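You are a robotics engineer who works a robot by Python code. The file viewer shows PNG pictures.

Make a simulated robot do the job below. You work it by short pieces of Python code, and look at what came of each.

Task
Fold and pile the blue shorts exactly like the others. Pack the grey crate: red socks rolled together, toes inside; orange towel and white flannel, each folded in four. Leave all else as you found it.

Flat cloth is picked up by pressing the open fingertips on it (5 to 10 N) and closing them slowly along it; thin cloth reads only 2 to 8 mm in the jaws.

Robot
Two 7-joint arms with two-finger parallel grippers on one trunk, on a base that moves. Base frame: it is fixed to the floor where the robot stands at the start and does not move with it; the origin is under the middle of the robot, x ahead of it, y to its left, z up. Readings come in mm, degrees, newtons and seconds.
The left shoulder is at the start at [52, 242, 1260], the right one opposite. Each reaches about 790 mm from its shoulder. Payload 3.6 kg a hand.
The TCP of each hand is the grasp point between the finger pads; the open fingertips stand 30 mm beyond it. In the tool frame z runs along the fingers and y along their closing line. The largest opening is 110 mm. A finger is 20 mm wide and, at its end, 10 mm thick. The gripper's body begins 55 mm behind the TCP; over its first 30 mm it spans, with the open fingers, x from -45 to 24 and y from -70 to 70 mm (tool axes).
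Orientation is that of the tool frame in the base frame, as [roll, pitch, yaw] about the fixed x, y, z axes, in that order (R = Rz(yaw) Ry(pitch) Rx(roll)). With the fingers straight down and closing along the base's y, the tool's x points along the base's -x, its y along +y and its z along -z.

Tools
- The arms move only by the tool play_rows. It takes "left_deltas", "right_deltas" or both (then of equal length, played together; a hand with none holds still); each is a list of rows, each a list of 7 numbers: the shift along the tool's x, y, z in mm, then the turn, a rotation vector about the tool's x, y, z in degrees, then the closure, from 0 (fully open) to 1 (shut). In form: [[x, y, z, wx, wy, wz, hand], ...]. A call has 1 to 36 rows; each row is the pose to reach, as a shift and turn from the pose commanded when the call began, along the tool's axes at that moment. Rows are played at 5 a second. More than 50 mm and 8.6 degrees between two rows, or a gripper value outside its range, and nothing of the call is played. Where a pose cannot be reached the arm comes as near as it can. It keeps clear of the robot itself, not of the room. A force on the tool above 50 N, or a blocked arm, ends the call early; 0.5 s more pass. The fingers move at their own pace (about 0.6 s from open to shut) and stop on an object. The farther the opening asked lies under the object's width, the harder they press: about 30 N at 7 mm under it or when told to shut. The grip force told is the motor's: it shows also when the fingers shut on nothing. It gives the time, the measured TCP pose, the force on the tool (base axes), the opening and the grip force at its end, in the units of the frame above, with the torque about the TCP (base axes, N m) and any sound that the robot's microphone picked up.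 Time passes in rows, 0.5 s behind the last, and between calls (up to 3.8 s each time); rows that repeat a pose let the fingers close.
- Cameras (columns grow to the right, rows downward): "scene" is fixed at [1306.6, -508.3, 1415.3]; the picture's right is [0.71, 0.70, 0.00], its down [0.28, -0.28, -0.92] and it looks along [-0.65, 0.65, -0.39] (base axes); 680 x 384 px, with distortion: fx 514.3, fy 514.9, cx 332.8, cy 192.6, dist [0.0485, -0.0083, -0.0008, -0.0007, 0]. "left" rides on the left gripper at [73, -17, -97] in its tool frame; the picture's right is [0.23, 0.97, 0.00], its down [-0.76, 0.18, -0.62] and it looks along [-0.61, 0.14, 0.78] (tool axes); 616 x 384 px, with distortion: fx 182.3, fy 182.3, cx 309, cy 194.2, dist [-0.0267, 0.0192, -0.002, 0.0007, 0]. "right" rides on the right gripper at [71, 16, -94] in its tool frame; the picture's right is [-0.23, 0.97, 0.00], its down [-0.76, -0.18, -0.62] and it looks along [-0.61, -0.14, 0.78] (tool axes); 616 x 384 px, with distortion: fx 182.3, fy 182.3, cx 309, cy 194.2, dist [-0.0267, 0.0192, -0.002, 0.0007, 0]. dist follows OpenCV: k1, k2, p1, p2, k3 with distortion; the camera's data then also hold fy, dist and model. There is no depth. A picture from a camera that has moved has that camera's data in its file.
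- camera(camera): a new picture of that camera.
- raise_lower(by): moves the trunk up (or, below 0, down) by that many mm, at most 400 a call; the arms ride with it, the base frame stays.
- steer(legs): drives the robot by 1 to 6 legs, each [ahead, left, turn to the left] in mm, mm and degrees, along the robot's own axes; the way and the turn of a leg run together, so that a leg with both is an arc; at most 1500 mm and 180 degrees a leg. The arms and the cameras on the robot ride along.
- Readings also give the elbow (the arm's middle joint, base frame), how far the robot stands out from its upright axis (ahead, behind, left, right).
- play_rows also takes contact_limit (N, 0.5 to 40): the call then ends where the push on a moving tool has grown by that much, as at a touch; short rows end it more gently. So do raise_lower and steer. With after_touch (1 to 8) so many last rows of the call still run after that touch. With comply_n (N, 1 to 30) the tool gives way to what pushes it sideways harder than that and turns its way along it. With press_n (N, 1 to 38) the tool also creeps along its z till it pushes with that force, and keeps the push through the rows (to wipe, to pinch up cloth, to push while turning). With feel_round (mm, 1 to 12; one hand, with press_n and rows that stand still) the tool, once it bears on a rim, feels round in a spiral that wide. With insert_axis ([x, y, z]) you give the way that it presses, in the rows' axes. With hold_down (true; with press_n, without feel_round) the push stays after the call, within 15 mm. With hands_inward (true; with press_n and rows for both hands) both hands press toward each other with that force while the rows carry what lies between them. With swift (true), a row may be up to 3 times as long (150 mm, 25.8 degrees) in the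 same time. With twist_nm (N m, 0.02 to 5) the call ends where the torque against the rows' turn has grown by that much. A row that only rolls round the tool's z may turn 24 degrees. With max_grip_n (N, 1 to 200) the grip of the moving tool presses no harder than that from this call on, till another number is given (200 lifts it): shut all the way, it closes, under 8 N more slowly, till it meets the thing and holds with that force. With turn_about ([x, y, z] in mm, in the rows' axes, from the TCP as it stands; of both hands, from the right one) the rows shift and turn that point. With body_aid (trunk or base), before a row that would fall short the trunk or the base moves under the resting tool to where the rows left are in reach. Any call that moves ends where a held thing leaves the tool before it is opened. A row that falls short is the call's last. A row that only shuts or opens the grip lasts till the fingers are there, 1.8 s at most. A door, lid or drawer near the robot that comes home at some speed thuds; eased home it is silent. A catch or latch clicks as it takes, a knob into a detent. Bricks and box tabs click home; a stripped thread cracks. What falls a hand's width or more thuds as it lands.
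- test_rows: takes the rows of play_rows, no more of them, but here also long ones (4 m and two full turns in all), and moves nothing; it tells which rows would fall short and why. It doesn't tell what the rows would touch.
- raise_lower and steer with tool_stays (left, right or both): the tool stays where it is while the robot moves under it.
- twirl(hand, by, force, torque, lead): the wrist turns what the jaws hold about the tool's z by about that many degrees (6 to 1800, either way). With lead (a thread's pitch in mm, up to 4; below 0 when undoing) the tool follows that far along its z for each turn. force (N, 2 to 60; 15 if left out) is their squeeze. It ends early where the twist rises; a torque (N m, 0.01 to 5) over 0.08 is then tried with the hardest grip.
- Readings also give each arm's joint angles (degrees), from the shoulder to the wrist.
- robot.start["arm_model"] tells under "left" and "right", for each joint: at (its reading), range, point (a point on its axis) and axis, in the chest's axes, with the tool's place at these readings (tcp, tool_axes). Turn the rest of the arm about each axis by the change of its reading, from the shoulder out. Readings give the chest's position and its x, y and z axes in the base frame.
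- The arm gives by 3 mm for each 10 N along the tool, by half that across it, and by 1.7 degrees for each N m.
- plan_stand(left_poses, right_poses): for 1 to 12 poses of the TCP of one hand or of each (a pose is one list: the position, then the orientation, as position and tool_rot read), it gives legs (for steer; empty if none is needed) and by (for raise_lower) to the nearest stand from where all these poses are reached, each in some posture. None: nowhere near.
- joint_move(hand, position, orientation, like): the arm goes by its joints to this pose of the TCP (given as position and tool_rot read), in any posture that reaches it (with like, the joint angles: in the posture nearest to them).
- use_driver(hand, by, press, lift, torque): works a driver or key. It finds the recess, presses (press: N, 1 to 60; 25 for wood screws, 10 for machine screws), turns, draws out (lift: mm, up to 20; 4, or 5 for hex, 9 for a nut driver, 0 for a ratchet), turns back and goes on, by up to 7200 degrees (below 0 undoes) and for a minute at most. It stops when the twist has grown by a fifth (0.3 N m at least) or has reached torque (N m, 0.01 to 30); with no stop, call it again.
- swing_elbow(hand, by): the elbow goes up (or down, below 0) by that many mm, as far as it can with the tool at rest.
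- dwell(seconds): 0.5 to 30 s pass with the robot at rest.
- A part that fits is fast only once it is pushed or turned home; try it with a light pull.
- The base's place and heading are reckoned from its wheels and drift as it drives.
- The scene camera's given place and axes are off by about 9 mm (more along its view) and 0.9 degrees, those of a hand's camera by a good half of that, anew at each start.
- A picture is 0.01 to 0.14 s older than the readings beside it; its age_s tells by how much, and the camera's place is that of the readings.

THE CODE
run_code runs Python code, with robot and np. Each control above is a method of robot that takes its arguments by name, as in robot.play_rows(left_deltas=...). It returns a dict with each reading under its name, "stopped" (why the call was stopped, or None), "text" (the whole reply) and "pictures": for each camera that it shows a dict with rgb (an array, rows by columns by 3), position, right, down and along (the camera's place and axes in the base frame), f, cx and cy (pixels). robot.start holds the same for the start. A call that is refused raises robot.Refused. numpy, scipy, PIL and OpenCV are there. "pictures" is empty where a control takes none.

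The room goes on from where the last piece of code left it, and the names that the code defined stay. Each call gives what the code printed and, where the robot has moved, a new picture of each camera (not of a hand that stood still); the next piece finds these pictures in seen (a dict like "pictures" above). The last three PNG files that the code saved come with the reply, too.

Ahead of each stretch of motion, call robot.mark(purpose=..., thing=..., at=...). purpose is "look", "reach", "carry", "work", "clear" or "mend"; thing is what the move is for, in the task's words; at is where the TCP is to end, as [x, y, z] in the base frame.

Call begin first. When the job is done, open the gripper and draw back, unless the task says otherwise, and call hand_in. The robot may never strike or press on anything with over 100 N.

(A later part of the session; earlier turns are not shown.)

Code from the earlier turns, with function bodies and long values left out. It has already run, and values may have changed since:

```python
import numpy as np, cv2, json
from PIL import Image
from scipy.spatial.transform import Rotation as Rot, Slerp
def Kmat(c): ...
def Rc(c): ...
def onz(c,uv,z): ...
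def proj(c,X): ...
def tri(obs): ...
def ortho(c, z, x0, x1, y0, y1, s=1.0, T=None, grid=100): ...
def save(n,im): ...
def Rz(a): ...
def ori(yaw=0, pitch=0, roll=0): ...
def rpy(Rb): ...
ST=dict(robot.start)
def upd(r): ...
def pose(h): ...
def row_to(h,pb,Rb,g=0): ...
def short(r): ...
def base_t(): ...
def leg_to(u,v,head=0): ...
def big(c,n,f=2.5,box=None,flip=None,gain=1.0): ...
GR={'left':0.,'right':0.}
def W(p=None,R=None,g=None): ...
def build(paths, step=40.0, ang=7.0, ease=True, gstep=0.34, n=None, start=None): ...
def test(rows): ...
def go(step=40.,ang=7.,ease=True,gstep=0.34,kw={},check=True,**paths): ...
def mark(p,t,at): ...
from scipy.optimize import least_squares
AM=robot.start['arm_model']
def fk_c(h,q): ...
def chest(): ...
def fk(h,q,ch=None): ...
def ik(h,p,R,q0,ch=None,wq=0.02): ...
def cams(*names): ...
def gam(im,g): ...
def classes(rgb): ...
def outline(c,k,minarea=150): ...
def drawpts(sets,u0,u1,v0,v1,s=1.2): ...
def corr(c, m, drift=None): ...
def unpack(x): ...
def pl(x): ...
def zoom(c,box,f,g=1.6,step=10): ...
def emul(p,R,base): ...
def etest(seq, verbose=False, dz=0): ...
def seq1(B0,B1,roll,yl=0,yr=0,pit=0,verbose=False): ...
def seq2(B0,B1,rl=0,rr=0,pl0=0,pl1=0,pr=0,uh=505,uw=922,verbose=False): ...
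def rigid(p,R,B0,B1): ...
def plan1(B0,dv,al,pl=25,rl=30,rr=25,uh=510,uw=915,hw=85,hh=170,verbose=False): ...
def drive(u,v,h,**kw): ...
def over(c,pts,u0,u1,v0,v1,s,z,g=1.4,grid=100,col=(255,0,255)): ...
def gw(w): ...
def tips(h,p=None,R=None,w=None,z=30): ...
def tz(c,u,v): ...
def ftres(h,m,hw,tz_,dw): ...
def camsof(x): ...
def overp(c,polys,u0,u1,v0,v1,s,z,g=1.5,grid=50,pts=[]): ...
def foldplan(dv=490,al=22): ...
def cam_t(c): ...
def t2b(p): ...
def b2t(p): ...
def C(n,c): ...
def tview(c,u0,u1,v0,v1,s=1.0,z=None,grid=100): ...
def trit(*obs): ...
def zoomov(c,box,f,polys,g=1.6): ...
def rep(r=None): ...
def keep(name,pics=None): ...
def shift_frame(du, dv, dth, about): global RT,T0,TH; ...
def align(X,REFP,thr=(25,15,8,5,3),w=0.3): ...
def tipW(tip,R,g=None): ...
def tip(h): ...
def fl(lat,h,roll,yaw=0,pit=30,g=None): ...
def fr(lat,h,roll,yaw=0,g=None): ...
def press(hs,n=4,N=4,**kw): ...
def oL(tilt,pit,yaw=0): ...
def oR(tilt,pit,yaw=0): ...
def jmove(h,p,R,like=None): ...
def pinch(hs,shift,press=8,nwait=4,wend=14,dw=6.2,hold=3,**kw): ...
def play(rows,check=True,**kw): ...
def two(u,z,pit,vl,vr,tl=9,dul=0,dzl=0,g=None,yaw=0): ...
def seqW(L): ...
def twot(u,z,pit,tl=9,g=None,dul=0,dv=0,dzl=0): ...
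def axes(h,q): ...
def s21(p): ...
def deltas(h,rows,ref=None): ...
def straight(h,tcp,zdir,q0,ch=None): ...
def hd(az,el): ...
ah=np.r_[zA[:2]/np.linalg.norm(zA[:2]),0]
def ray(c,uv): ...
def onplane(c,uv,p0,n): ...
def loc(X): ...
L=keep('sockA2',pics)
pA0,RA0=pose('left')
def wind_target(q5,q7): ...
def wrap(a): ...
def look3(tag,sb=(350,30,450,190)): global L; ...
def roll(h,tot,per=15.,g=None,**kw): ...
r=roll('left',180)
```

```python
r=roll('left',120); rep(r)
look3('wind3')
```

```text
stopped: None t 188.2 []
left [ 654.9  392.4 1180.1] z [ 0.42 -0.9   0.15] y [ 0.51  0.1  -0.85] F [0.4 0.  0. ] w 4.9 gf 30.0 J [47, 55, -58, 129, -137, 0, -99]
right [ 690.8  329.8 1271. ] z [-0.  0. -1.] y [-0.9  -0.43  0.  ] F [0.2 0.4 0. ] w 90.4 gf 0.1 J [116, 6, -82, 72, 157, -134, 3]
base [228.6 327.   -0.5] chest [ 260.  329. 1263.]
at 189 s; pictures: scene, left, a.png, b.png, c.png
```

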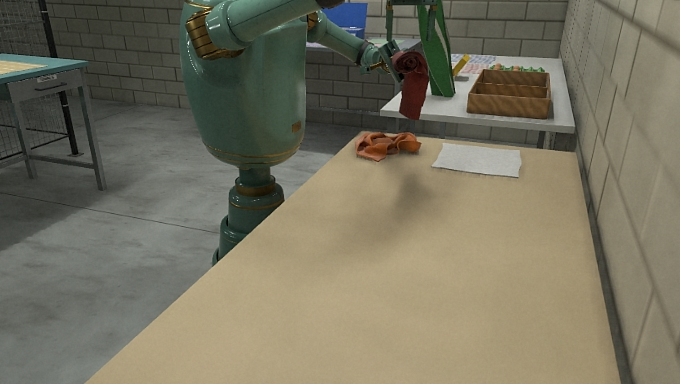

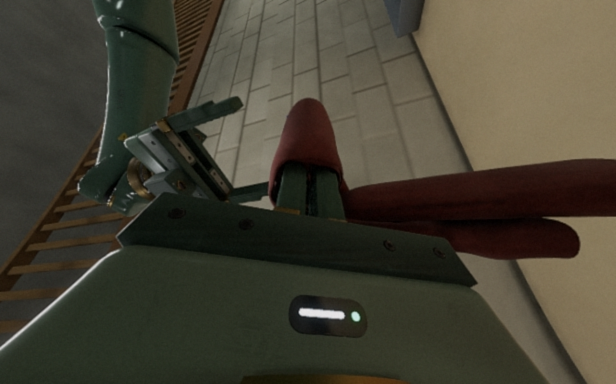

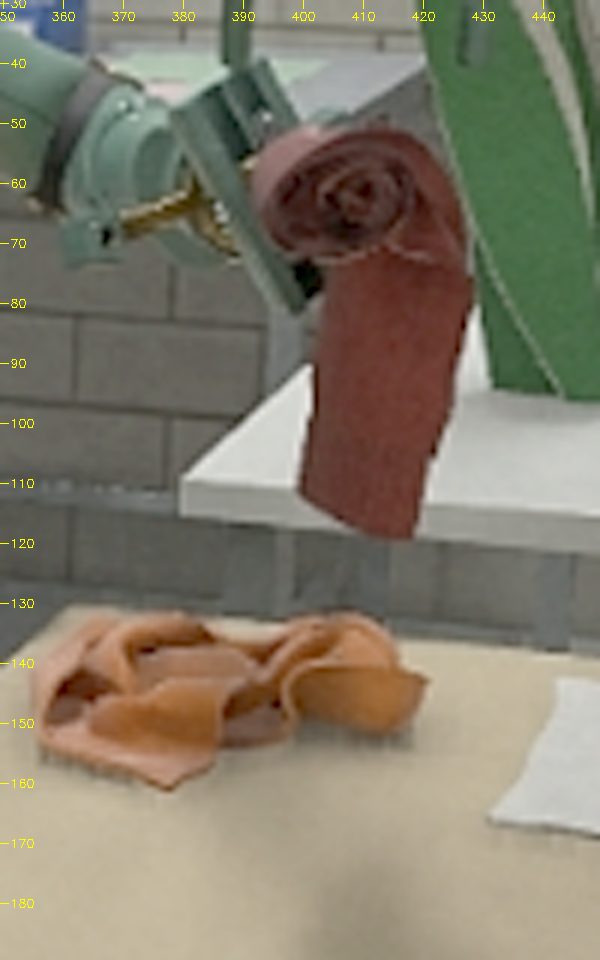

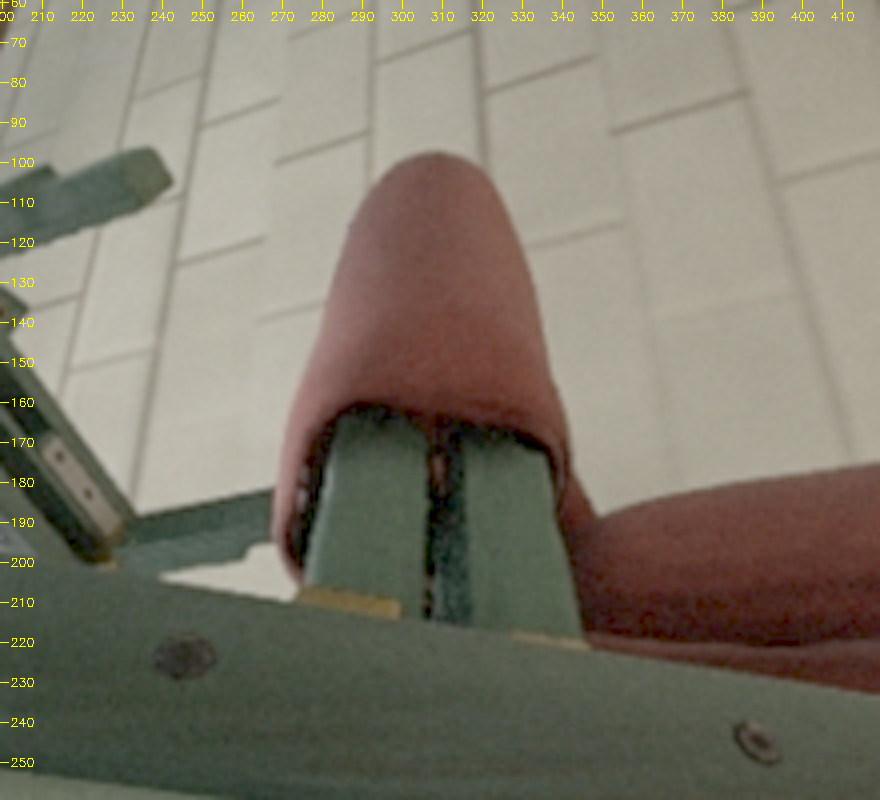

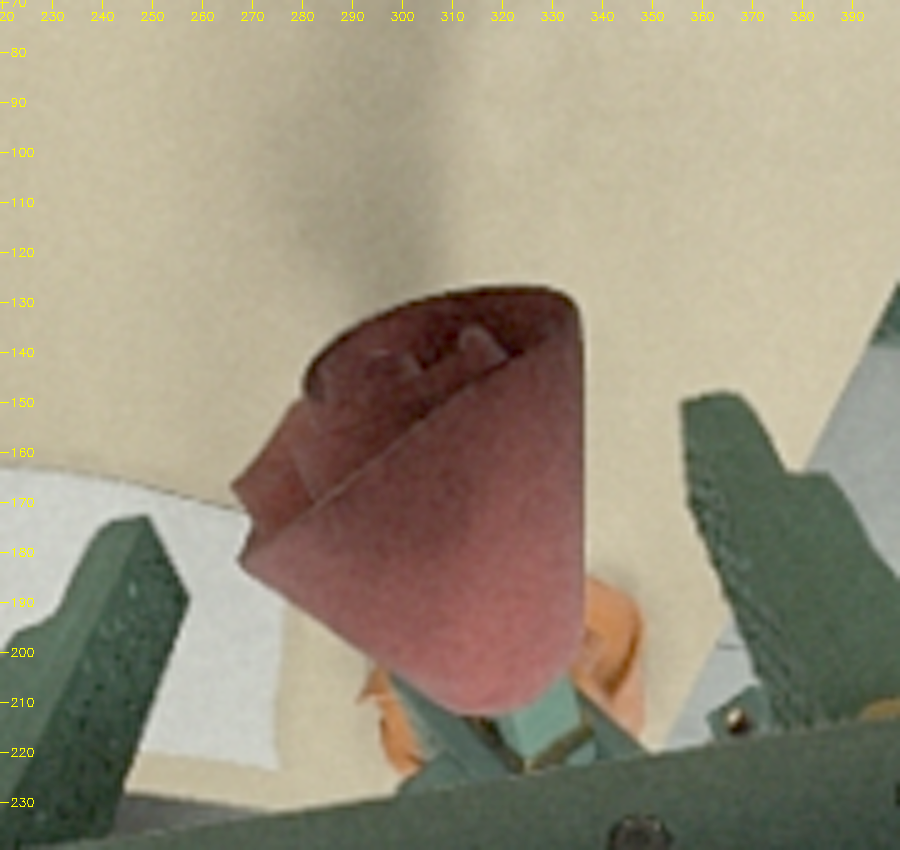

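```python
print(ST["left joints allow a turn about the tool's z of"])
t=robot.test_rows(left_deltas=[[0,0,0,0,0,10.*(i+1),1] for i in range(18)])['text']; print(t)
pAa,RAa=pose('left'); tA=tip('left'); e_=np.array([-ah[1],ah[0],0])
def locA(X): X=np.atleast_2d(X)-tA; return np.c_[X@ah,X@e_,X[:,2]].round(0)
cr=L['right']; cs=L['scene']; cl=L['left']
print('tangent',locA(onz(cr,[(320,212),(268,182),(266,167),(335,130),(336,195),(280,146)],1190)).tolist())
for px in [(399.5,111.5),(418,119),(428,76),(402,90)]:
    print(px,[locA(onplane(cs,[px],tA+o*ah,ah))[0].tolist() for o in (-60,-30,0,30)])
print(locA(onplane(cl,[(578,240),(560,222),(616,165),(616,215),(480,172),(480,258)],tA-40*ah,ah)).tolist())
```

```text
[100.0, -360.0]
left hand would fall short: row 11, 12, 13, 14, 15, 16, 17, 18 (row 11: joint 5, 7 at its end (1 is at the shoulder); short by 1.0 mm and 9.0 degrees; another posture of the arm reaches the last pose; with body_aid the robot looks for a place from which the rows are in reach)
tangent [[-56.0, 8.0, 6.0], [8.0, 61.0, 6.0], [29.0, 55.0, 6.0], [53.0, -29.0, 6.0], [-31.0, -18.0, 6.0], [50.0, 31.0, 6.0]]
(399.5, 111.5) [[-60.0, 20.0, -157.0], [-30.0, 13.0, -149.0], [0.0, 6.0, -141.0], [30.0, -1.0, -134.0]]
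(418, 119) [[-60.0, 75.0, -180.0], [-30.0, 67.0, -172.0], [-0.0, 59.0, -164.0], [30.0, 50.0, -155.0]]
(428, 76) [[-60.0, 94.0, -59.0], [-30.0, 86.0, -53.0], [-0.0, 77.0, -48.0], [30.0, 69.0, -42.0]]
(402, 90) [[-60.0, 23.0, -96.0], [-30.0, 16.0, -90.0], [0.0, 9.0, -83.0], [30.0, 2.0, -77.0]]
[[-40.0, 65.0, -155.0], [-40.0, 48.0, -141.0], [-40.0, 11.0, -142.0], [-40.0, 44.0, -157.0], [-40.0, 5.0, -97.0], [-40.0, 85.0, -115.0]]
at 192 s; pictures: scene
```

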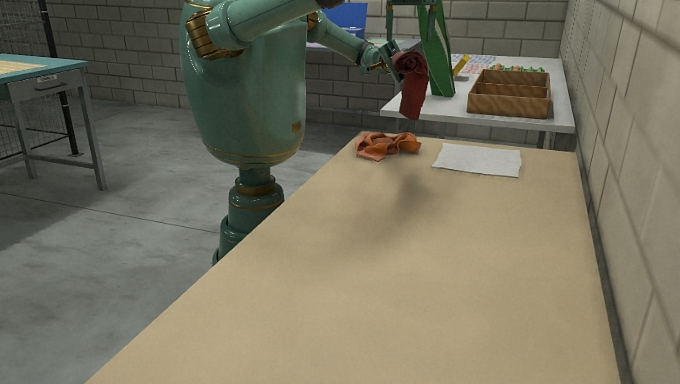

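```python
r=roll('left',96); rep(r)
look3('wind4')
```

```text
stopped: None t 194.1 []
left [ 654.6  392.9 1180.3] z [ 0.42 -0.89  0.14] y [0.69 0.42 0.59] F [ 0.  -0.1  0.2] w 4.9 gf 29.9 J [47, 55, -58, 129, -165, 0, -167]
right [ 690.9  329.8 1270.9] z [-0.  0. -1.] y [-0.9  -0.43  0.  ] F [ 0.2  0.4 -0.1] w 90.4 gf 0.1 J [116, 6, -82, 72, 157, -134, 3]
base [228.6 327.   -0.5] chest [ 260.  329. 1263.]
at 195 s; pictures: scene, left, a.png, b.png, c.png
```

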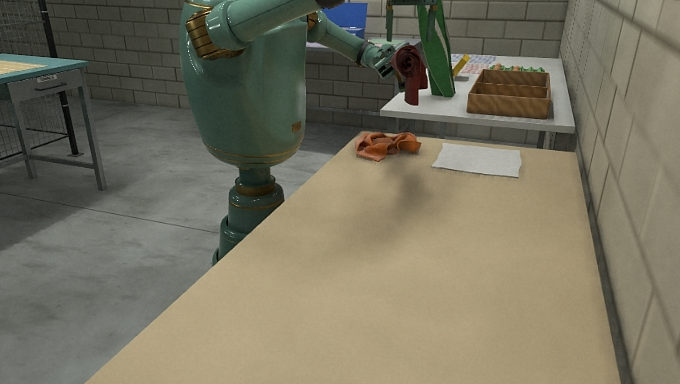

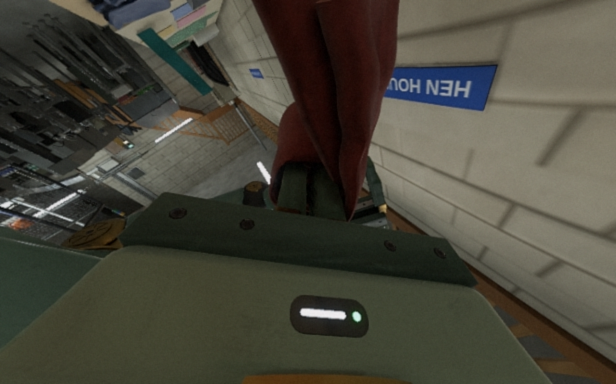

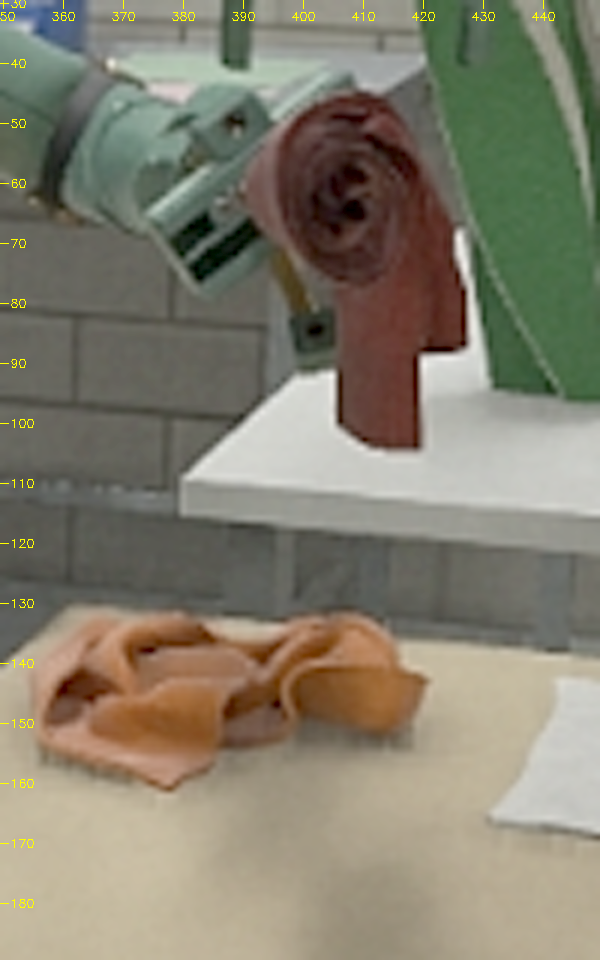

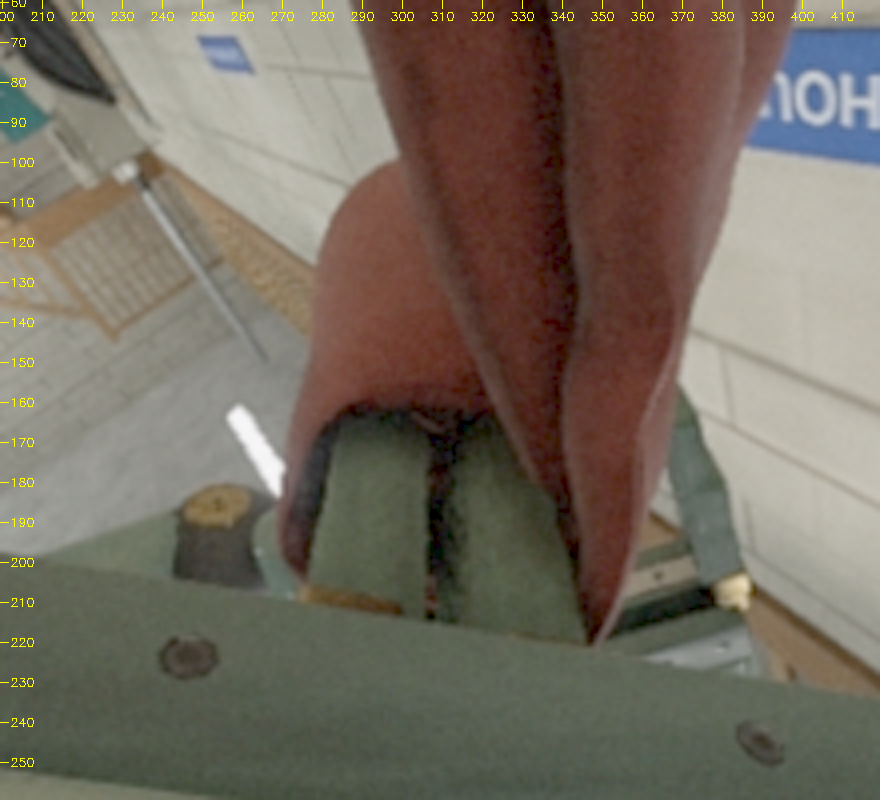

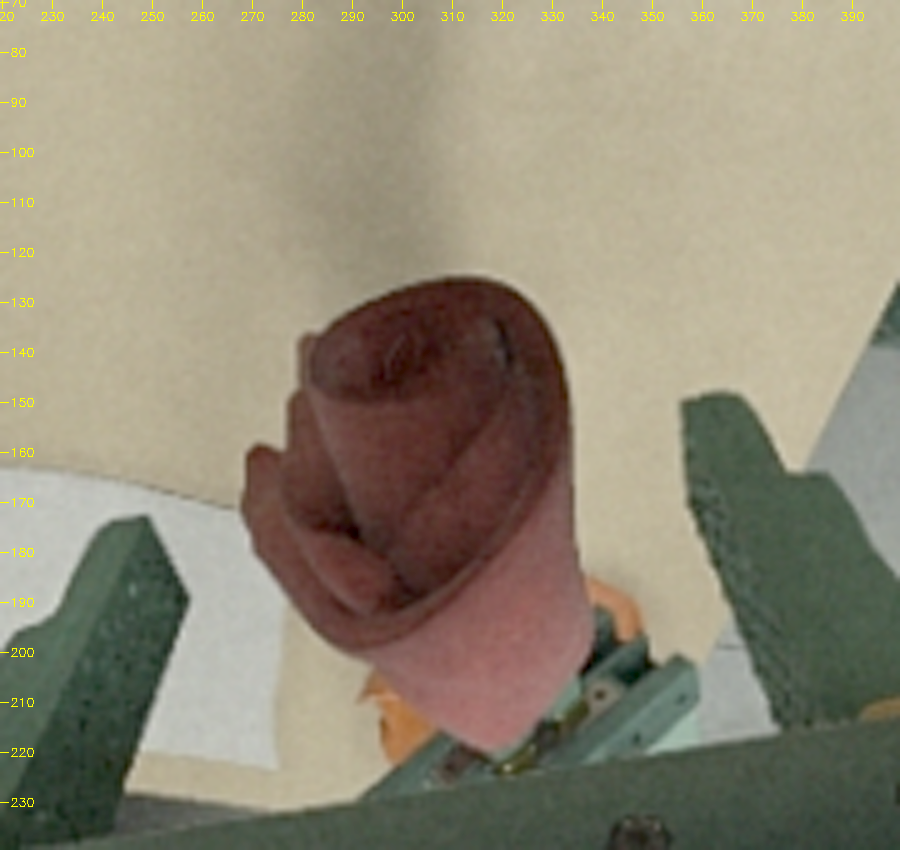

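```python
pAa,RAa=pose('left'); tA=tip('left'); cr=L['right']; cs=L['scene']; cl=L['left']
print('tipA in scene',proj(cs,[tA,tA+50*ah+[0,0,7]]).round(1),'right',proj(cr,[tA,tA+50*ah+[0,0,7],tA-85*ah-[0,0,12]]).round(1))
for px,zs in [((295,198),(30,40,45)),((321,221),(10,15,20)),((292,149),(25,30)),((312,125),(-30,-35)),((333,160),(0,10)),((337,197),(-5,0)),((272,159),(-70,-40)),((281,137),(-115,)),((282,142),(5,)),((268,170),(-20,0))]:
    print(px,[locA(onz(cr,px,tA[2]+z))[0].tolist() for z in zs])
for px in [(409,45),(409,76),(396,60),(418,60),(407,62),(406,100),(419.5,104),(427,87),(391,59)]:
    print(px,[locA(onplane(cs,[px],tA+o*ah,ah))[0].tolist() for o in (-60,-30,0,30,55)])
save('a',zoom(cs,(385,38,435,108),13,2.0))
save('b',zoom(cl,(150,0,500,260),3,2.4))
```

```text
tipA in scene [[400.3  57.9]
 [404.7  58.2]] right [[317.7 176.2]
 [308.3 140.3]
 [328.2 216.6]]
(295, 198) [[-4.0, 28.0, 30.0], [4.0, 25.0, 40.0], [8.0, 24.0, 45.0]]
(321, 221) [[-69.0, 9.0, 10.0], [-64.0, 9.0, 15.0], [-58.0, 8.0, 20.0]]
(292, 149) [[52.0, 16.0, 25.0], [54.0, 15.0, 30.0]]
(312, 125) [[53.0, -5.0, -30.0], [51.0, -5.0, -35.0]]
(333, 160) [[18.0, -22.0, 0.0], [23.0, -22.0, 10.0]]
(337, 197) [[-43.0, -19.0, -5.0], [-38.0, -19.0, 0.0]]
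(272, 159) [[3.0, 71.0, -70.0], [17.0, 60.0, -40.0]]
(281, 137) [[19.0, 56.0, -115.0]]
(282, 142) [[54.0, 28.0, 5.0]]
(268, 170) [[12.0, 64.0, -20.0], [22.0, 57.0, 0.0]]
(409, 45) [[-60.0, 35.0, 24.0], [-30.0, 28.0, 28.0], [-0.0, 21.0, 32.0], [30.0, 14.0, 36.0], [55.0, 8.0, 39.0]]
(409, 76) [[-60.0, 41.0, -58.0], [-30.0, 33.0, -53.0], [-0.0, 26.0, -47.0], [30.0, 19.0, -41.0], [55.0, 13.0, -36.0]]
(396, 60) [[-60.0, 2.0, -15.0], [-30.0, -5.0, -10.0], [-0.0, -11.0, -5.0], [30.0, -18.0, -0.0], [55.0, -23.0, 4.0]]
(418, 60) [[-60.0, 63.0, -16.0], [-30.0, 55.0, -11.0], [-0.0, 47.0, -6.0], [30.0, 39.0, -1.0], [55.0, 33.0, 3.0]]
(407, 62) [[-60.0, 33.0, -21.0], [-30.0, 26.0, -16.0], [-0.0, 18.0, -11.0], [30.0, 11.0, -6.0], [55.0, 5.0, -2.0]]
(406, 100) [[-60.0, 37.0, -125.0], [-30.0, 29.0, -118.0], [-0.0, 22.0, -111.0], [30.0, 15.0, -103.0], [55.0, 9.0, -97.0]]
(419.5, 104) [[-60.0, 76.0, -137.0], [-30.0, 68.0, -130.0], [-0.0, 60.0, -122.0], [30.0, 52.0, -115.0], [55.0, 45.0, -109.0]]
(427, 87) [[-60.0, 94.0, -90.0], [-30.0, 85.0, -83.0], [-0.0, 77.0, -77.0], [30.0, 68.0, -70.0], [55.0, 61.0, -65.0]]
(391, 59) [[-60.0, -12.0, -12.0], [-30.0, -18.0, -7.0], [-0.0, -24.0, -2.0], [30.0, -31.0, 2.0], [55.0, -36.0, 6.0]]
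at 195 s; pictures: a.png, b.png
```

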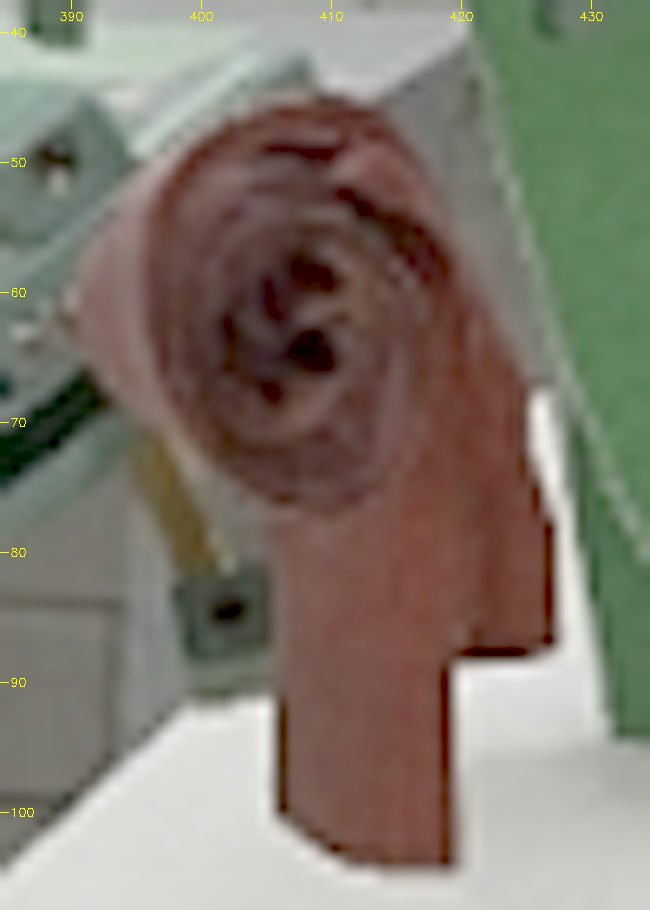

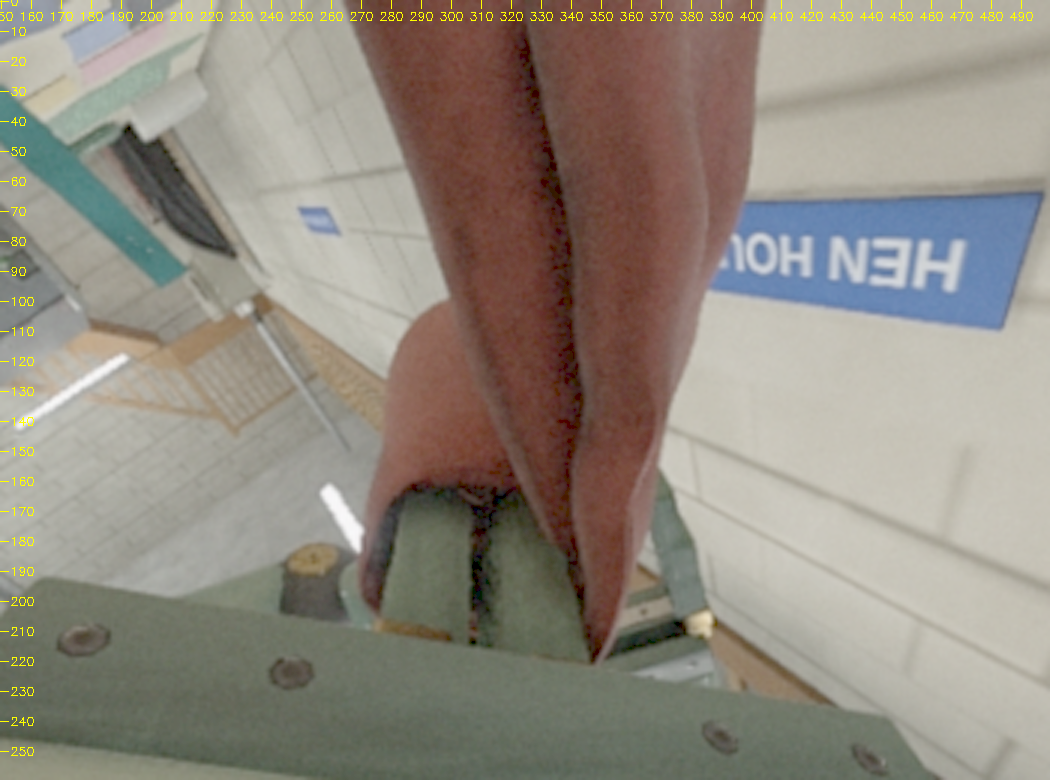

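```python
Z=np.array([0,0,1.])
def Rob(phi,obl,a):
    e=np.array([-a[1],a[0],0]); e/=np.linalg.norm(e); up=np.cross(a,e); ph,ob=np.radians([phi,obl])
    n=np.cos(ph)*up+np.sin(ph)*e; t=np.cos(ph)*e-np.sin(ph)*up
    z=-np.sin(ob)*a-np.cos(ob)*n; y=t; return np.c_[np.cross(y,z),y,z]
qB=np.array(ST['right_joint angles'])
cX=tA+32*ah+3*e_+[0,0,2]
pB,RBc=pose('right')
for phi in (90,105,120,135):
    R=Rob(phi,45,ah); pc=cX-8*R[:,2]
    rv=Rot.from_matrix(R@RBc.T).as_rotvec(degrees=True)
    pre=pc+45*ah-22*R[:,2]
    Rm=Rot.from_rotvec(np.radians(rv)*0.5).as_matrix()@RBc
    rows=build({'right':[W(pB+70*ah+20*e_+[0,0,-30],Rm,gw(100)),W(pre,R,gw(100)),W(pc,R,gw(100))]})
    q=qB.copy()
    for p_,R_,g in rows['right']: q,err=ik('right',p_,R_,q)
    print(phi,R[:,2].round(2),R[:,0].round(2),rv.round(0),len(rows['right']),q.round(0),round(err,1),test(rows))
```

```text
90 [-0.94  0.33 -0.  ] [0.33 0.94 0.  ] [109.   6. 100.] 24 [  61.   -6.  -20.   60.  164. -143. -101.] 92.6 right hand would fall short: row 13, 14, 15, 16, 17, 18, 19, 20, 21, 22, 23, 24 (row 13: joint 5 at its end (1 is at the shoulder); short by 5.0 mm and 9.0 degrees; the last pose is in reach with the trunk moved by -200.0 mm; with body_aid the robot looks for a place from which the rows are in reach)
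105 [-0.92  0.34  0.18] [ 0.31  0.93 -0.18] [116.  16.  85.] 24 [  55.  -11.  -10.   60.  164. -143.  -82.] 93.5 right hand would fall short: row 12, 13, 14, 15, 16, 17, 18, 19, 20, 21, 22, 23, 24 (row 12: joint 5 at its end (1 is at the shoulder); short by 3.0 mm and 6.0 degrees; the last pose is in reach with the trunk moved by -200.0 mm; with body_aid the robot looks for a place from which the rows are in reach)
120 [-0.86  0.37  0.35] [ 0.25  0.9  -0.35] [120.  26.  69.] 23 [  50.  -17.   -0.   60.  164. -143.  -64.] 84.9 right hand would fall short: row 11, 12, 13, 14, 15, 16, 17, 18, 19, 20, 21, 22, 23 (row 11: joint 5 at its end (1 is at the shoulder); short by 1.0 mm and 4.0 degrees; the last pose is in reach with the trunk moved by -150.0 mm; with body_aid the robot looks for a place from which the rows are in reach)
135 [-0.76  0.42  0.5 ] [ 0.15  0.85 -0.5 ] [123.  35.  52.] 23 [  47.  -21.    7.   61.  164. -143.  -48.] 68.2 right hand would fall short: row 12, 13, 14, 15, 16, 17, 18, 19, 20, 21, 22, 23 (row 12: joint 5 at its end (1 is at the shoulder); short by 6.0 mm and 8.0 degrees; the last pose is in reach with the trunk moved by -100.0 mm; with body_aid the robot looks for a place from which the rows are in reach)
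at 200 s; pictures: scene
```

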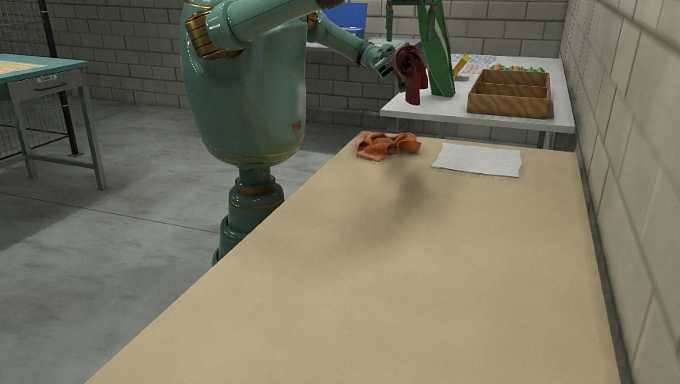

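```python
qA=np.array(ST['left_joint angles']); qB=np.array(ST['right_joint angles'])
def rollang(R):
    z=R[:,2]; e=np.cross(Z,z); e/=np.linalg.norm(e); up=np.cross(z,e); return np.degrees(np.arctan2(-R[:,0]@e,R[:,0]@up))
pA_,RA_m,ptsA=fk('left',qA); r0=rollang(RA_m); print(r0,ptsA.round(0))
def Rax(az,el,rl):
    z=hd(az,el); e=np.cross(Z,z); e/=np.linalg.norm(e); up=np.cross(z,e); r=np.radians(rl); x=np.cos(r)*up-np.sin(r)*e
    return np.c_[x,np.cross(z,x),z]
lo,hi=np.array(AM['left']['range']).T
def ikm(h,p,R,q0,m=3):
    l=lo+m; u=hi-m; q0=np.clip(q0,l+.5,u-.5)
    def f(q):
        a,B,_=fk(h,q); uu,s,vt=np.linalg.svd(B); return np.r_[a-p,3*Rot.from_matrix((uu@vt)@R.T).as_rotvec(degrees=True),0.01*(q-q0)]
    s=least_squares(f,q0,bounds=(l,u)); return s.x,np.linalg.norm(s.fun[:6])
for pos in ([655,393,1180],[640,340,1180],[640,340,1280],[620,300,1330]):
  for az in (-65,-90,-110):
    best=None; q=qA.copy()
    for ex in range(-30,70,10):
        q1,err=ikm('left',np.array(pos,float),Rax(az,0,r0+ex),q,m=1)
        if err<3: best=(ex,q1.round(0),fk('left',q1)[2][3].round(0)); q=q1
        elif best: break
    a=hd(az,0); cx=np.array(pos)+62*a; bb=None; q=np.array([60,20,-50,100,100,-90,0.])
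    for phi in range(0,150,15):
        R=Rob(phi,45,a); q1,err=ikm('right',cx-8*R[:,2],R,q,m=5)
        if err<3: bb=(phi,q1.round(0),fk('right',q1)[2][3].round(0)); q=q1
        elif bb: break
    print(pos,az,best,'|',bb)
```

```text
-143.54030748404662 [[ 281.  502. 1261.]
 [ 282.  570. 1261.]
 [ 318.  647. 1222.]
 [ 428.  811. 1125.]
 [ 492.  738. 1126.]
 [ 574.  563. 1154.]
 [ 597.  514. 1162.]]
[655, 393, 1180] -65 (0, array([  63.,   59.,  -71.,  131., -158.,    6., -169.]), array([ 444.,  823., 1173.])) | (0, array([100.,  25., -87.,  85., 156., -84., 144.]), array([ 570.,  -22., 1288.]))
[655, 393, 1180] -90 (30, array([  88.,   56.,  -97.,  113., -163.,  -38., -165.]), array([ 483.,  809., 1234.])) | (45, array([  62.,    7.,  -29.,   83.,  154., -137., -128.]), array([ 553.,   63., 1115.]))
[655, 393, 1180] -110 (50, array([  86.,   46.,  -92.,   96., -163.,  -70., -166.]), array([ 517.,  774., 1224.])) | (135, array([  31.,   11.,  -28.,   95.,  159.,  -78., -109.]), array([435.,  39., 995.]))
[640, 340, 1180] -65 (-10, array([  56.,   48.,  -65.,  133., -162.,   20., -168.]), array([ 470.,  782., 1128.])) | (0, array([100.,  35., -87.,  92., 158., -86., 143.]), array([ 547.,  -69., 1288.]))
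[640, 340, 1180] -90 (30, array([  87.,   49.,  -96.,  115., -163.,  -27., -171.]), array([ 509.,  784., 1228.])) | (45, array([  65.,   22.,  -39.,   91.,  159., -123., -139.]), array([ 542.,  -17., 1131.]))
[640, 340, 1180] -110 (50, array([  89.,   40.,  -96.,   98., -163.,  -61., -171.]), array([ 538.,  748., 1229.])) | (135, array([ 24.,  11., -16., 101., 159., -88., -98.]), array([405.,  35., 980.]))
[640, 340, 1280] -65 (10, array([  85.,   51.,  -74.,  135., -159.,   25., -171.]), array([ 502.,  791., 1230.])) | None
[640, 340, 1280] -90 (40, array([ 103.,   50.,  -96.,  118., -163.,  -25., -167.]), array([ 507.,  787., 1290.])) | (30, array([  80.,   23.,  -39.,   93.,  159., -122., -138.]), array([ 566.,  -21., 1205.]))
[640, 340, 1280] -110 (60, array([  98.,   42.,  -90.,  101., -163.,  -58., -169.]), array([ 536.,  753., 1273.])) | (135, array([ 33.,   7., -11., 109., 149., -80., -82.]), array([ 447.,   55., 1000.]))
[620, 300, 1330] -65 (20, array([  99.,   43.,  -79.,  135., -163.,   35., -171.]), array([ 531.,  758., 1285.])) | None
[620, 300, 1330] -90 (50, array([ 111.,   43.,  -95.,  119., -163.,  -18., -171.]), array([ 521.,  762., 1328.])) | (0, array([  79.,   19.,  -19.,  108.,  159., -146., -126.]), array([ 570.,   -9., 1206.]))
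[620, 300, 1330] -110 (60, array([ 104.,   37.,  -89.,  103., -163.,  -50., -167.]), array([ 547.,  732., 1304.])) | (60, array([  68.,   24.,  -19.,  106.,  159., -114., -100.]), array([ 545.,  -36., 1156.]))
at 200 s; pictures: none, as the robot has not moved
```

```python
pAa,RAa=pose('left'); pB,RBc=pose('right'); r0=rollang(RAa)
def fingerpts(p,R,w):
    return np.array([p+R@np.array([x,s*(w/2+y),z]) for x in (-10,10) for s in (1,-1) for y in (0,10) for z in (30,10,-10,-30,-55)])
def bodypts(p,R):
    return np.array([p+R@np.array([x,y,z]) for x in (-45,-10,24) for y in (-70,-35,0,35,70) for z in (-55,-85)]+[p+R@np.array([72,0,-95])])
def clear_roll(pa,Ra,pb,Rb,w):
    P=np.r_[fingerpts(pb,Rb,w),bodypts(pb,Rb)]; q=(P-(pa+30*Ra[:,2]))@Ra
    rad=np.hypot(q[:,0],q[:,1]); return np.min(np.hypot(np.maximum(rad-42,0),np.maximum(q[:,2]-55,0)))
for az,ex,phi in [(-110,30,90),(-110,40,75),(-115,40,75),(-115,40,90),(-120,45,75)]:
    pA2=np.array([650,375,1190.]); RA2=Rax(az,-3,r0+ex); a2=RA2[:,2]; e2=np.cross(Z,a2)/np.linalg.norm(np.cross(Z,a2))
    cX=pA2+62*a2+2*e2+[0,0,-2]; R=Rob(phi,45,a2); pc=cX-8*R[:,2]; pre=pc+42*a2-30*R[:,2]
    sA=Slerp([0,1],Rot.from_matrix([RAa,RA2])); sB=Slerp([0,1],Rot.from_matrix([RBc,R]))
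    pathsB=[W(pB+[-5,-85,0],sB(.3).as_matrix(),gw(100)),W(pre+30*a2+[10,0,25],sB(.7).as_matrix()),W(pre,R),W(pc,R)]
    pathsA=[W(pAa+(pA2-pAa)*.3,sA(.3).as_matrix()),W(pAa+(pA2-pAa)*.75,sA(.75).as_matrix()),W(pA2,RA2),W(pA2,RA2)]
    rows=build({'right':pathsB,'left':pathsA})
    cl_=[round(clear_roll(a[0],a[1],b[0],b[1],110*(1-b[2]))) for a,b in zip(rows['left'],rows['right'])]
    print(az,ex,phi,'rot',np.degrees(Rot.from_matrix(R@RBc.T).magnitude()).round(),len(cl_),cl_,test(rows)[:400])
    print('   B',ikm('right',pc,R,np.array([60,20,-50,100,100,-90,-60.]))[0].round(0))
```

```text
-110 30 90 rot 122.0 21 [22, 25, 33, 38, 44, 49, 50, 46, 40, 36, 34, 33, 32, 33, 31, 29, 25, 21, 6, 6, 6] every row is in reach
   B [  42.   10.  -20.   95.  150. -108. -112.]
-110 40 75 rot 122.0 21 [21, 25, 31, 36, 41, 46, 46, 42, 37, 33, 32, 31, 31, 31, 30, 28, 25, 21, 6, 5, 6] every row is in reach
   B [  46.   12.  -22.   98.  146. -109. -117.]
-115 40 75 rot 119.0 20 [21, 26, 33, 38, 44, 47, 45, 39, 33, 30, 29, 29, 30, 30, 28, 25, 21, 6, 5, 6] every row is in reach
   B [  43.   13.  -21.  104.  139. -104. -116.]
-115 40 90 rot 119.0 20 [21, 25, 34, 40, 46, 51, 49, 42, 36, 32, 31, 31, 32, 31, 29, 26, 22, 6, 6, 6] every row is in reach
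   B [  38.   10.  -18.  101.  144. -102. -112.]
-120 45 75 rot 116.0 20 [21, 26, 33, 39, 45, 48, 45, 37, 30, 28, 27, 28, 29, 29, 28, 25, 21, 6, 5, 6] every row is in reach
   B [  40.   14.  -21.  109.  133.  -98. -115.]
at 205 s; pictures: scene
```

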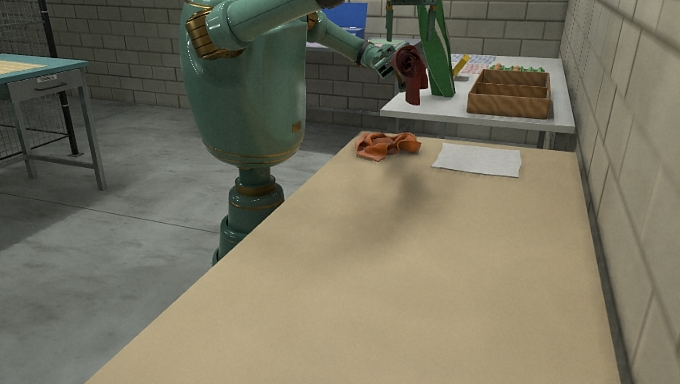

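```python
az,ex,phi=-115,40,75
pA2=np.array([650,375,1190.]); RA2=Rax(az,-3,r0+ex); a2=RA2[:,2]; e2=np.cross(Z,a2)/np.linalg.norm(np.cross(Z,a2))
cX=pA2+62*a2+2*e2+[0,0,-2]; RB4=Rob(phi,45,a2); pc=cX-8*RB4[:,2]; pre=pc+42*a2-30*RB4[:,2]
sA=Slerp([0,1],Rot.from_matrix([RAa,RA2])); sB=Slerp([0,1],Rot.from_matrix([RBc,RB4]))
pathsB=[W(pB+[-5,-85,0],sB(.3).as_matrix(),gw(100)),W(pre+30*a2+[10,0,25],sB(.7).as_matrix()),W(pre,RB4)]
pathsA=[W(pAa+(pA2-pAa)*.3,sA(.3).as_matrix()),W(pAa+(pA2-pAa)*.75,sA(.75).as_matrix()),W(pA2,RA2)]
mark('reach','red socks',pre)
r=go(right=pathsB,left=pathsA); rep(r)
look3('wind5',(320,10,440,140))
```

```text
stopped: None t 209.5 []
left [ 650.6  375.  1189.3] z [-0.42 -0.91 -0.05] y [ 0.2  -0.15  0.97] F [ 0.4  0.1 -0.6] w 4.9 gf 29.8 J [89, 42, -92, 94, -165, -73, -151]
right [ 619.6  244.1 1188.1] z [-0.31  0.94 -0.15] y [ 0.26 -0.07 -0.96] F [ 2.1 -0.7 -2.6] w 100.3 gf 0.1 J [39, 17, -11, 107, 150, -116, -109]
base [228.6 327.   -0.5] chest [ 260.  329. 1262.]
at 210 s; pictures: scene, right, left, a.png, b.png, c.png
```

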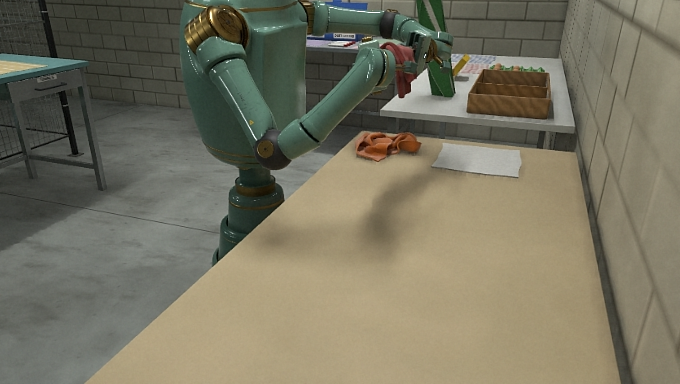

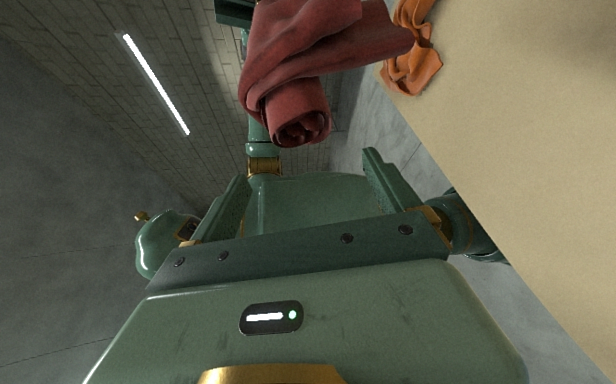

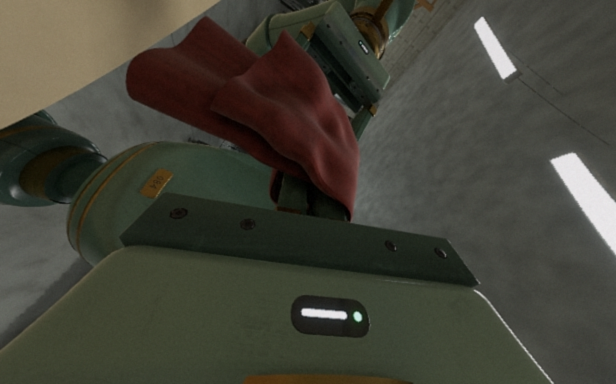

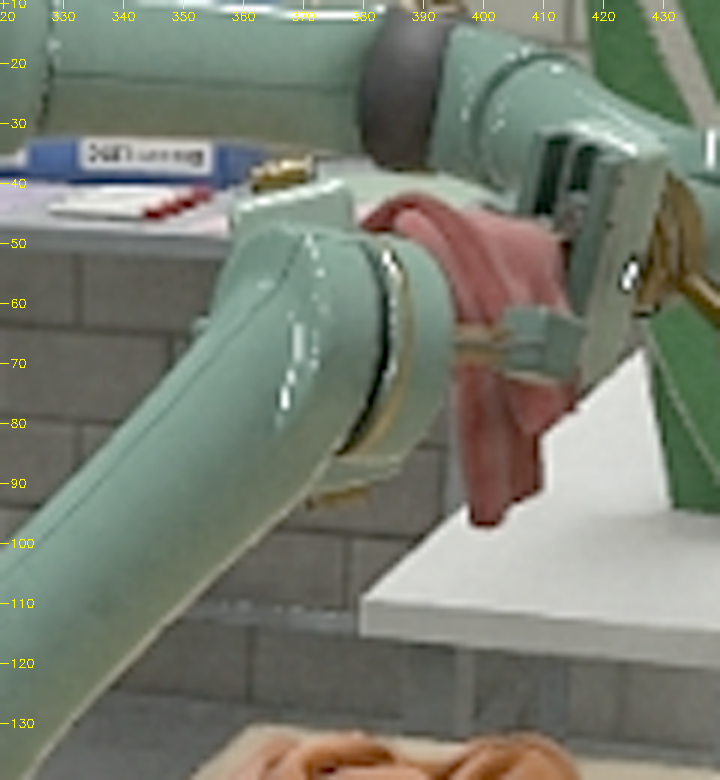

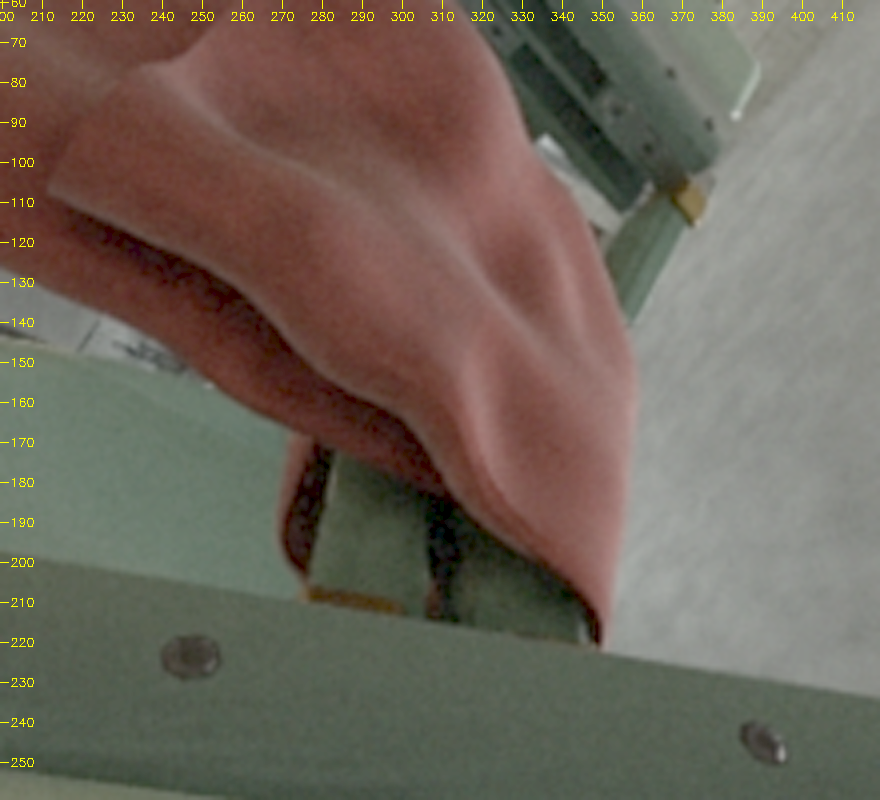

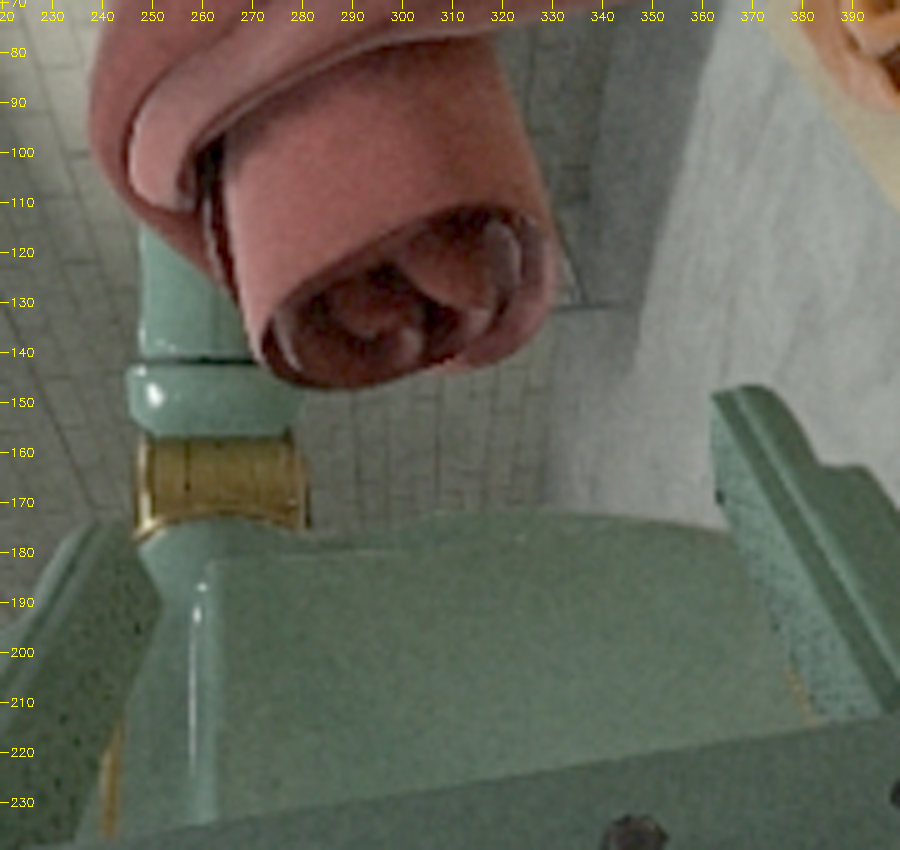

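```python
cr=L['right']; tA=tip('left'); pAa,RAa=pose('left'); a2=RAa[:,2]; e2=np.cross(Z,a2)/np.linalg.norm(np.cross(Z,a2)); up2=np.cross(a2,e2)
def locA(X): X=np.atleast_2d(X)-tA; return np.c_[X@a2,X@e2,X@up2].round(0)
print(proj(cr,[tA+53*a2,tA+32*a2,tA]).round(0))
print(locA(onplane(cr,[(302,128),(272,140),(330,120),(315,110),(288,147),(322,141)],tA+53*a2,a2)).tolist())
pBb,RBb=pose('right')
img=zoom(cr,(200,0,440,200),4,1.8)
from PIL import ImageDraw
im=img if not isinstance(img,np.ndarray) else Image.fromarray(img)
dr=ImageDraw.Draw(im)
for w,col in ((100,(0,255,0)),(30,(255,255,0))):
  for s in (1,-1):
    P=np.array([pc+RB4@np.array([x,s*w/2,z]) for x,z in ((-10,-20),(-10,30),(10,30),(10,-20))]); q=(proj(cr,P)-[200,0])*4
    dr.line([tuple(x) for x in q],fill=col)
q=(proj(cr,[tA+k*a2 for k in (0,53)])-[200,0])*4; dr.line([tuple(x) for x in q],fill=(0,255,255))
save('a',im)
print(locA(np.array(tips('right',pc,RB4,30)).reshape(-1,3)).tolist())
```

```text
[[298. 144.]
 [294. 123.]
 [289.  92.]]
[[53.0, 29.0, -2.0], [53.0, 14.0, 22.0], [53.0, 36.0, -23.0], [53.0, 50.0, -10.0], [53.0, -4.0, 9.0], [53.0, 1.0, -23.0]]
Traceback (most recent call last):
  File "code117", line 15, in <module>
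    save('a',im)
    ~~~~^^^^^^^^
  File "code3", line 19, in save
    def save(n,im): Image.fromarray(im).save(n+'.png')
                    ~~~~~~~~~~~~~~~^^^^
TypeError: a bytes-like object is required, not 'Image'
at 210 s; pictures: none, as the robot has not moved
```

```python
save('a',np.array(im))
print(locA(np.array(tips('right',pc,RB4,30)).reshape(-1,3)).tolist())
for d in (53,60,68):
    print(locA(onplane(cr,[(302,128),(272,140),(330,120),(315,110),(288,147),(322,141)],tA+d*a2,a2)).tolist())
print(locA(cr['position']))
```

```text
[[24.0, -17.0, -22.0], [10.0, -3.0, -18.0], [10.0, -0.0, -28.0], [24.0, -14.0, -31.0], [24.0, -24.0, 7.0], [10.0, -11.0, 11.0], [10.0, -13.0, 21.0], [24.0, -27.0, 17.0]]
[[53.0, 29.0, -2.0], [53.0, 14.0, 22.0], [53.0, 36.0, -23.0], [53.0, 50.0, -10.0], [53.0, -4.0, 9.0], [53.0, 1.0, -23.0]]
[[60.0, 42.0, -1.0], [60.0, 29.0, 21.0], [60.0, 49.0, -19.0], [60.0, 61.0, -7.0], [60.0, 13.0, 9.0], [60.0, 17.0, -19.0]]
[[68.0, 57.0, 2.0], [68.0, 46.0, 20.0], [68.0, 63.0, -14.0], [68.0, 74.0, -4.0], [68.0, 32.0, 10.0], [68.0, 36.0, -14.0]]
[[121. 157.  16.]]
at 210 s; pictures: a.png
```

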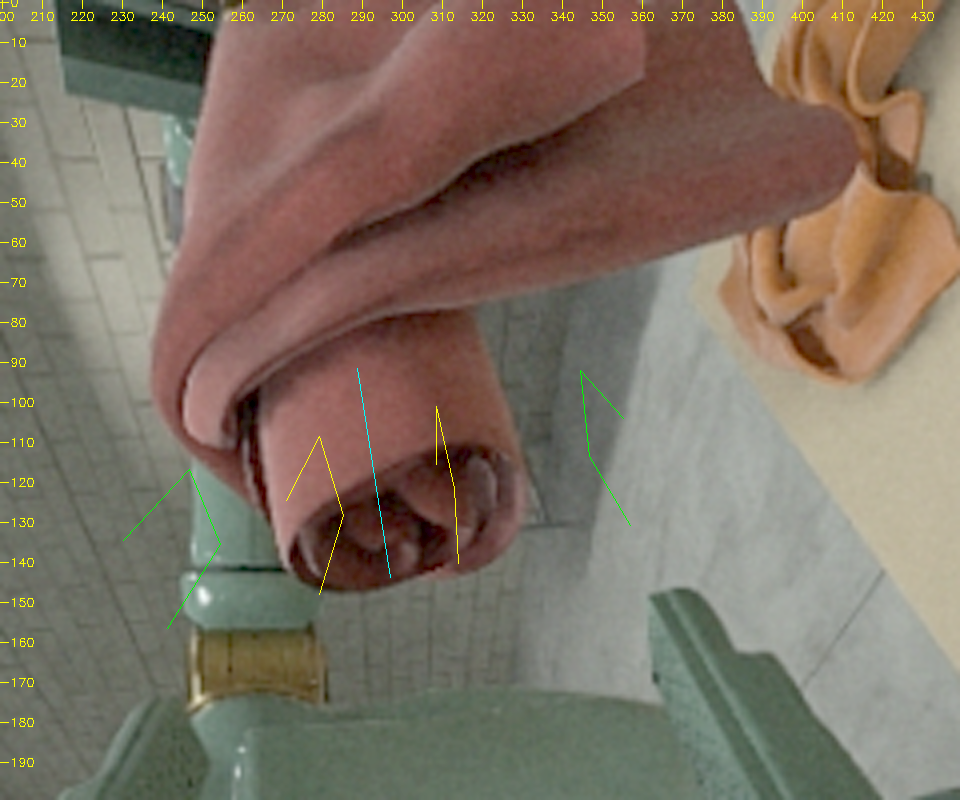

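```python
pc2=pc-6*a2+2*e2
RA3=RAa@Rot.from_euler('z',12,degrees=True).as_matrix()
mark('reach','red socks',pc2)
r=go(step=22,right=[W(pc2,RB4,gw(92))],left=[W(pAa,RA3)]); rep(r)
pics=cams('left','right','scene'); L=keep('clampPre',pics)
save('a',zoom(L['right'],(180,30,440,240),4,1.8)); save('b',zoom(L['left'],(150,20,450,240),3,2.0))
```

```text
stopped: None t 211.5 []
left [ 650.   374.9 1190.3] z [-0.42 -0.91 -0.05] y [ 0.   -0.06  1.  ] F [ 0.2  0.4 -0.7] w 4.9 gf 30.2 J [88, 42, -92, 94, -165, -73, -163]
right [ 632.3  315.5 1186.9] z [-0.32  0.94 -0.15] y [ 0.26 -0.07 -0.96] F [ 1.7 -0.4 -2.7] w 92.3 gf 0.1 J [42, 6, -15, 103, 138, -114, -110]
base [228.6 327.   -0.5] chest [ 260.  329. 1263.]
at 212 s; pictures: scene, right, left, a.png, b.png
```

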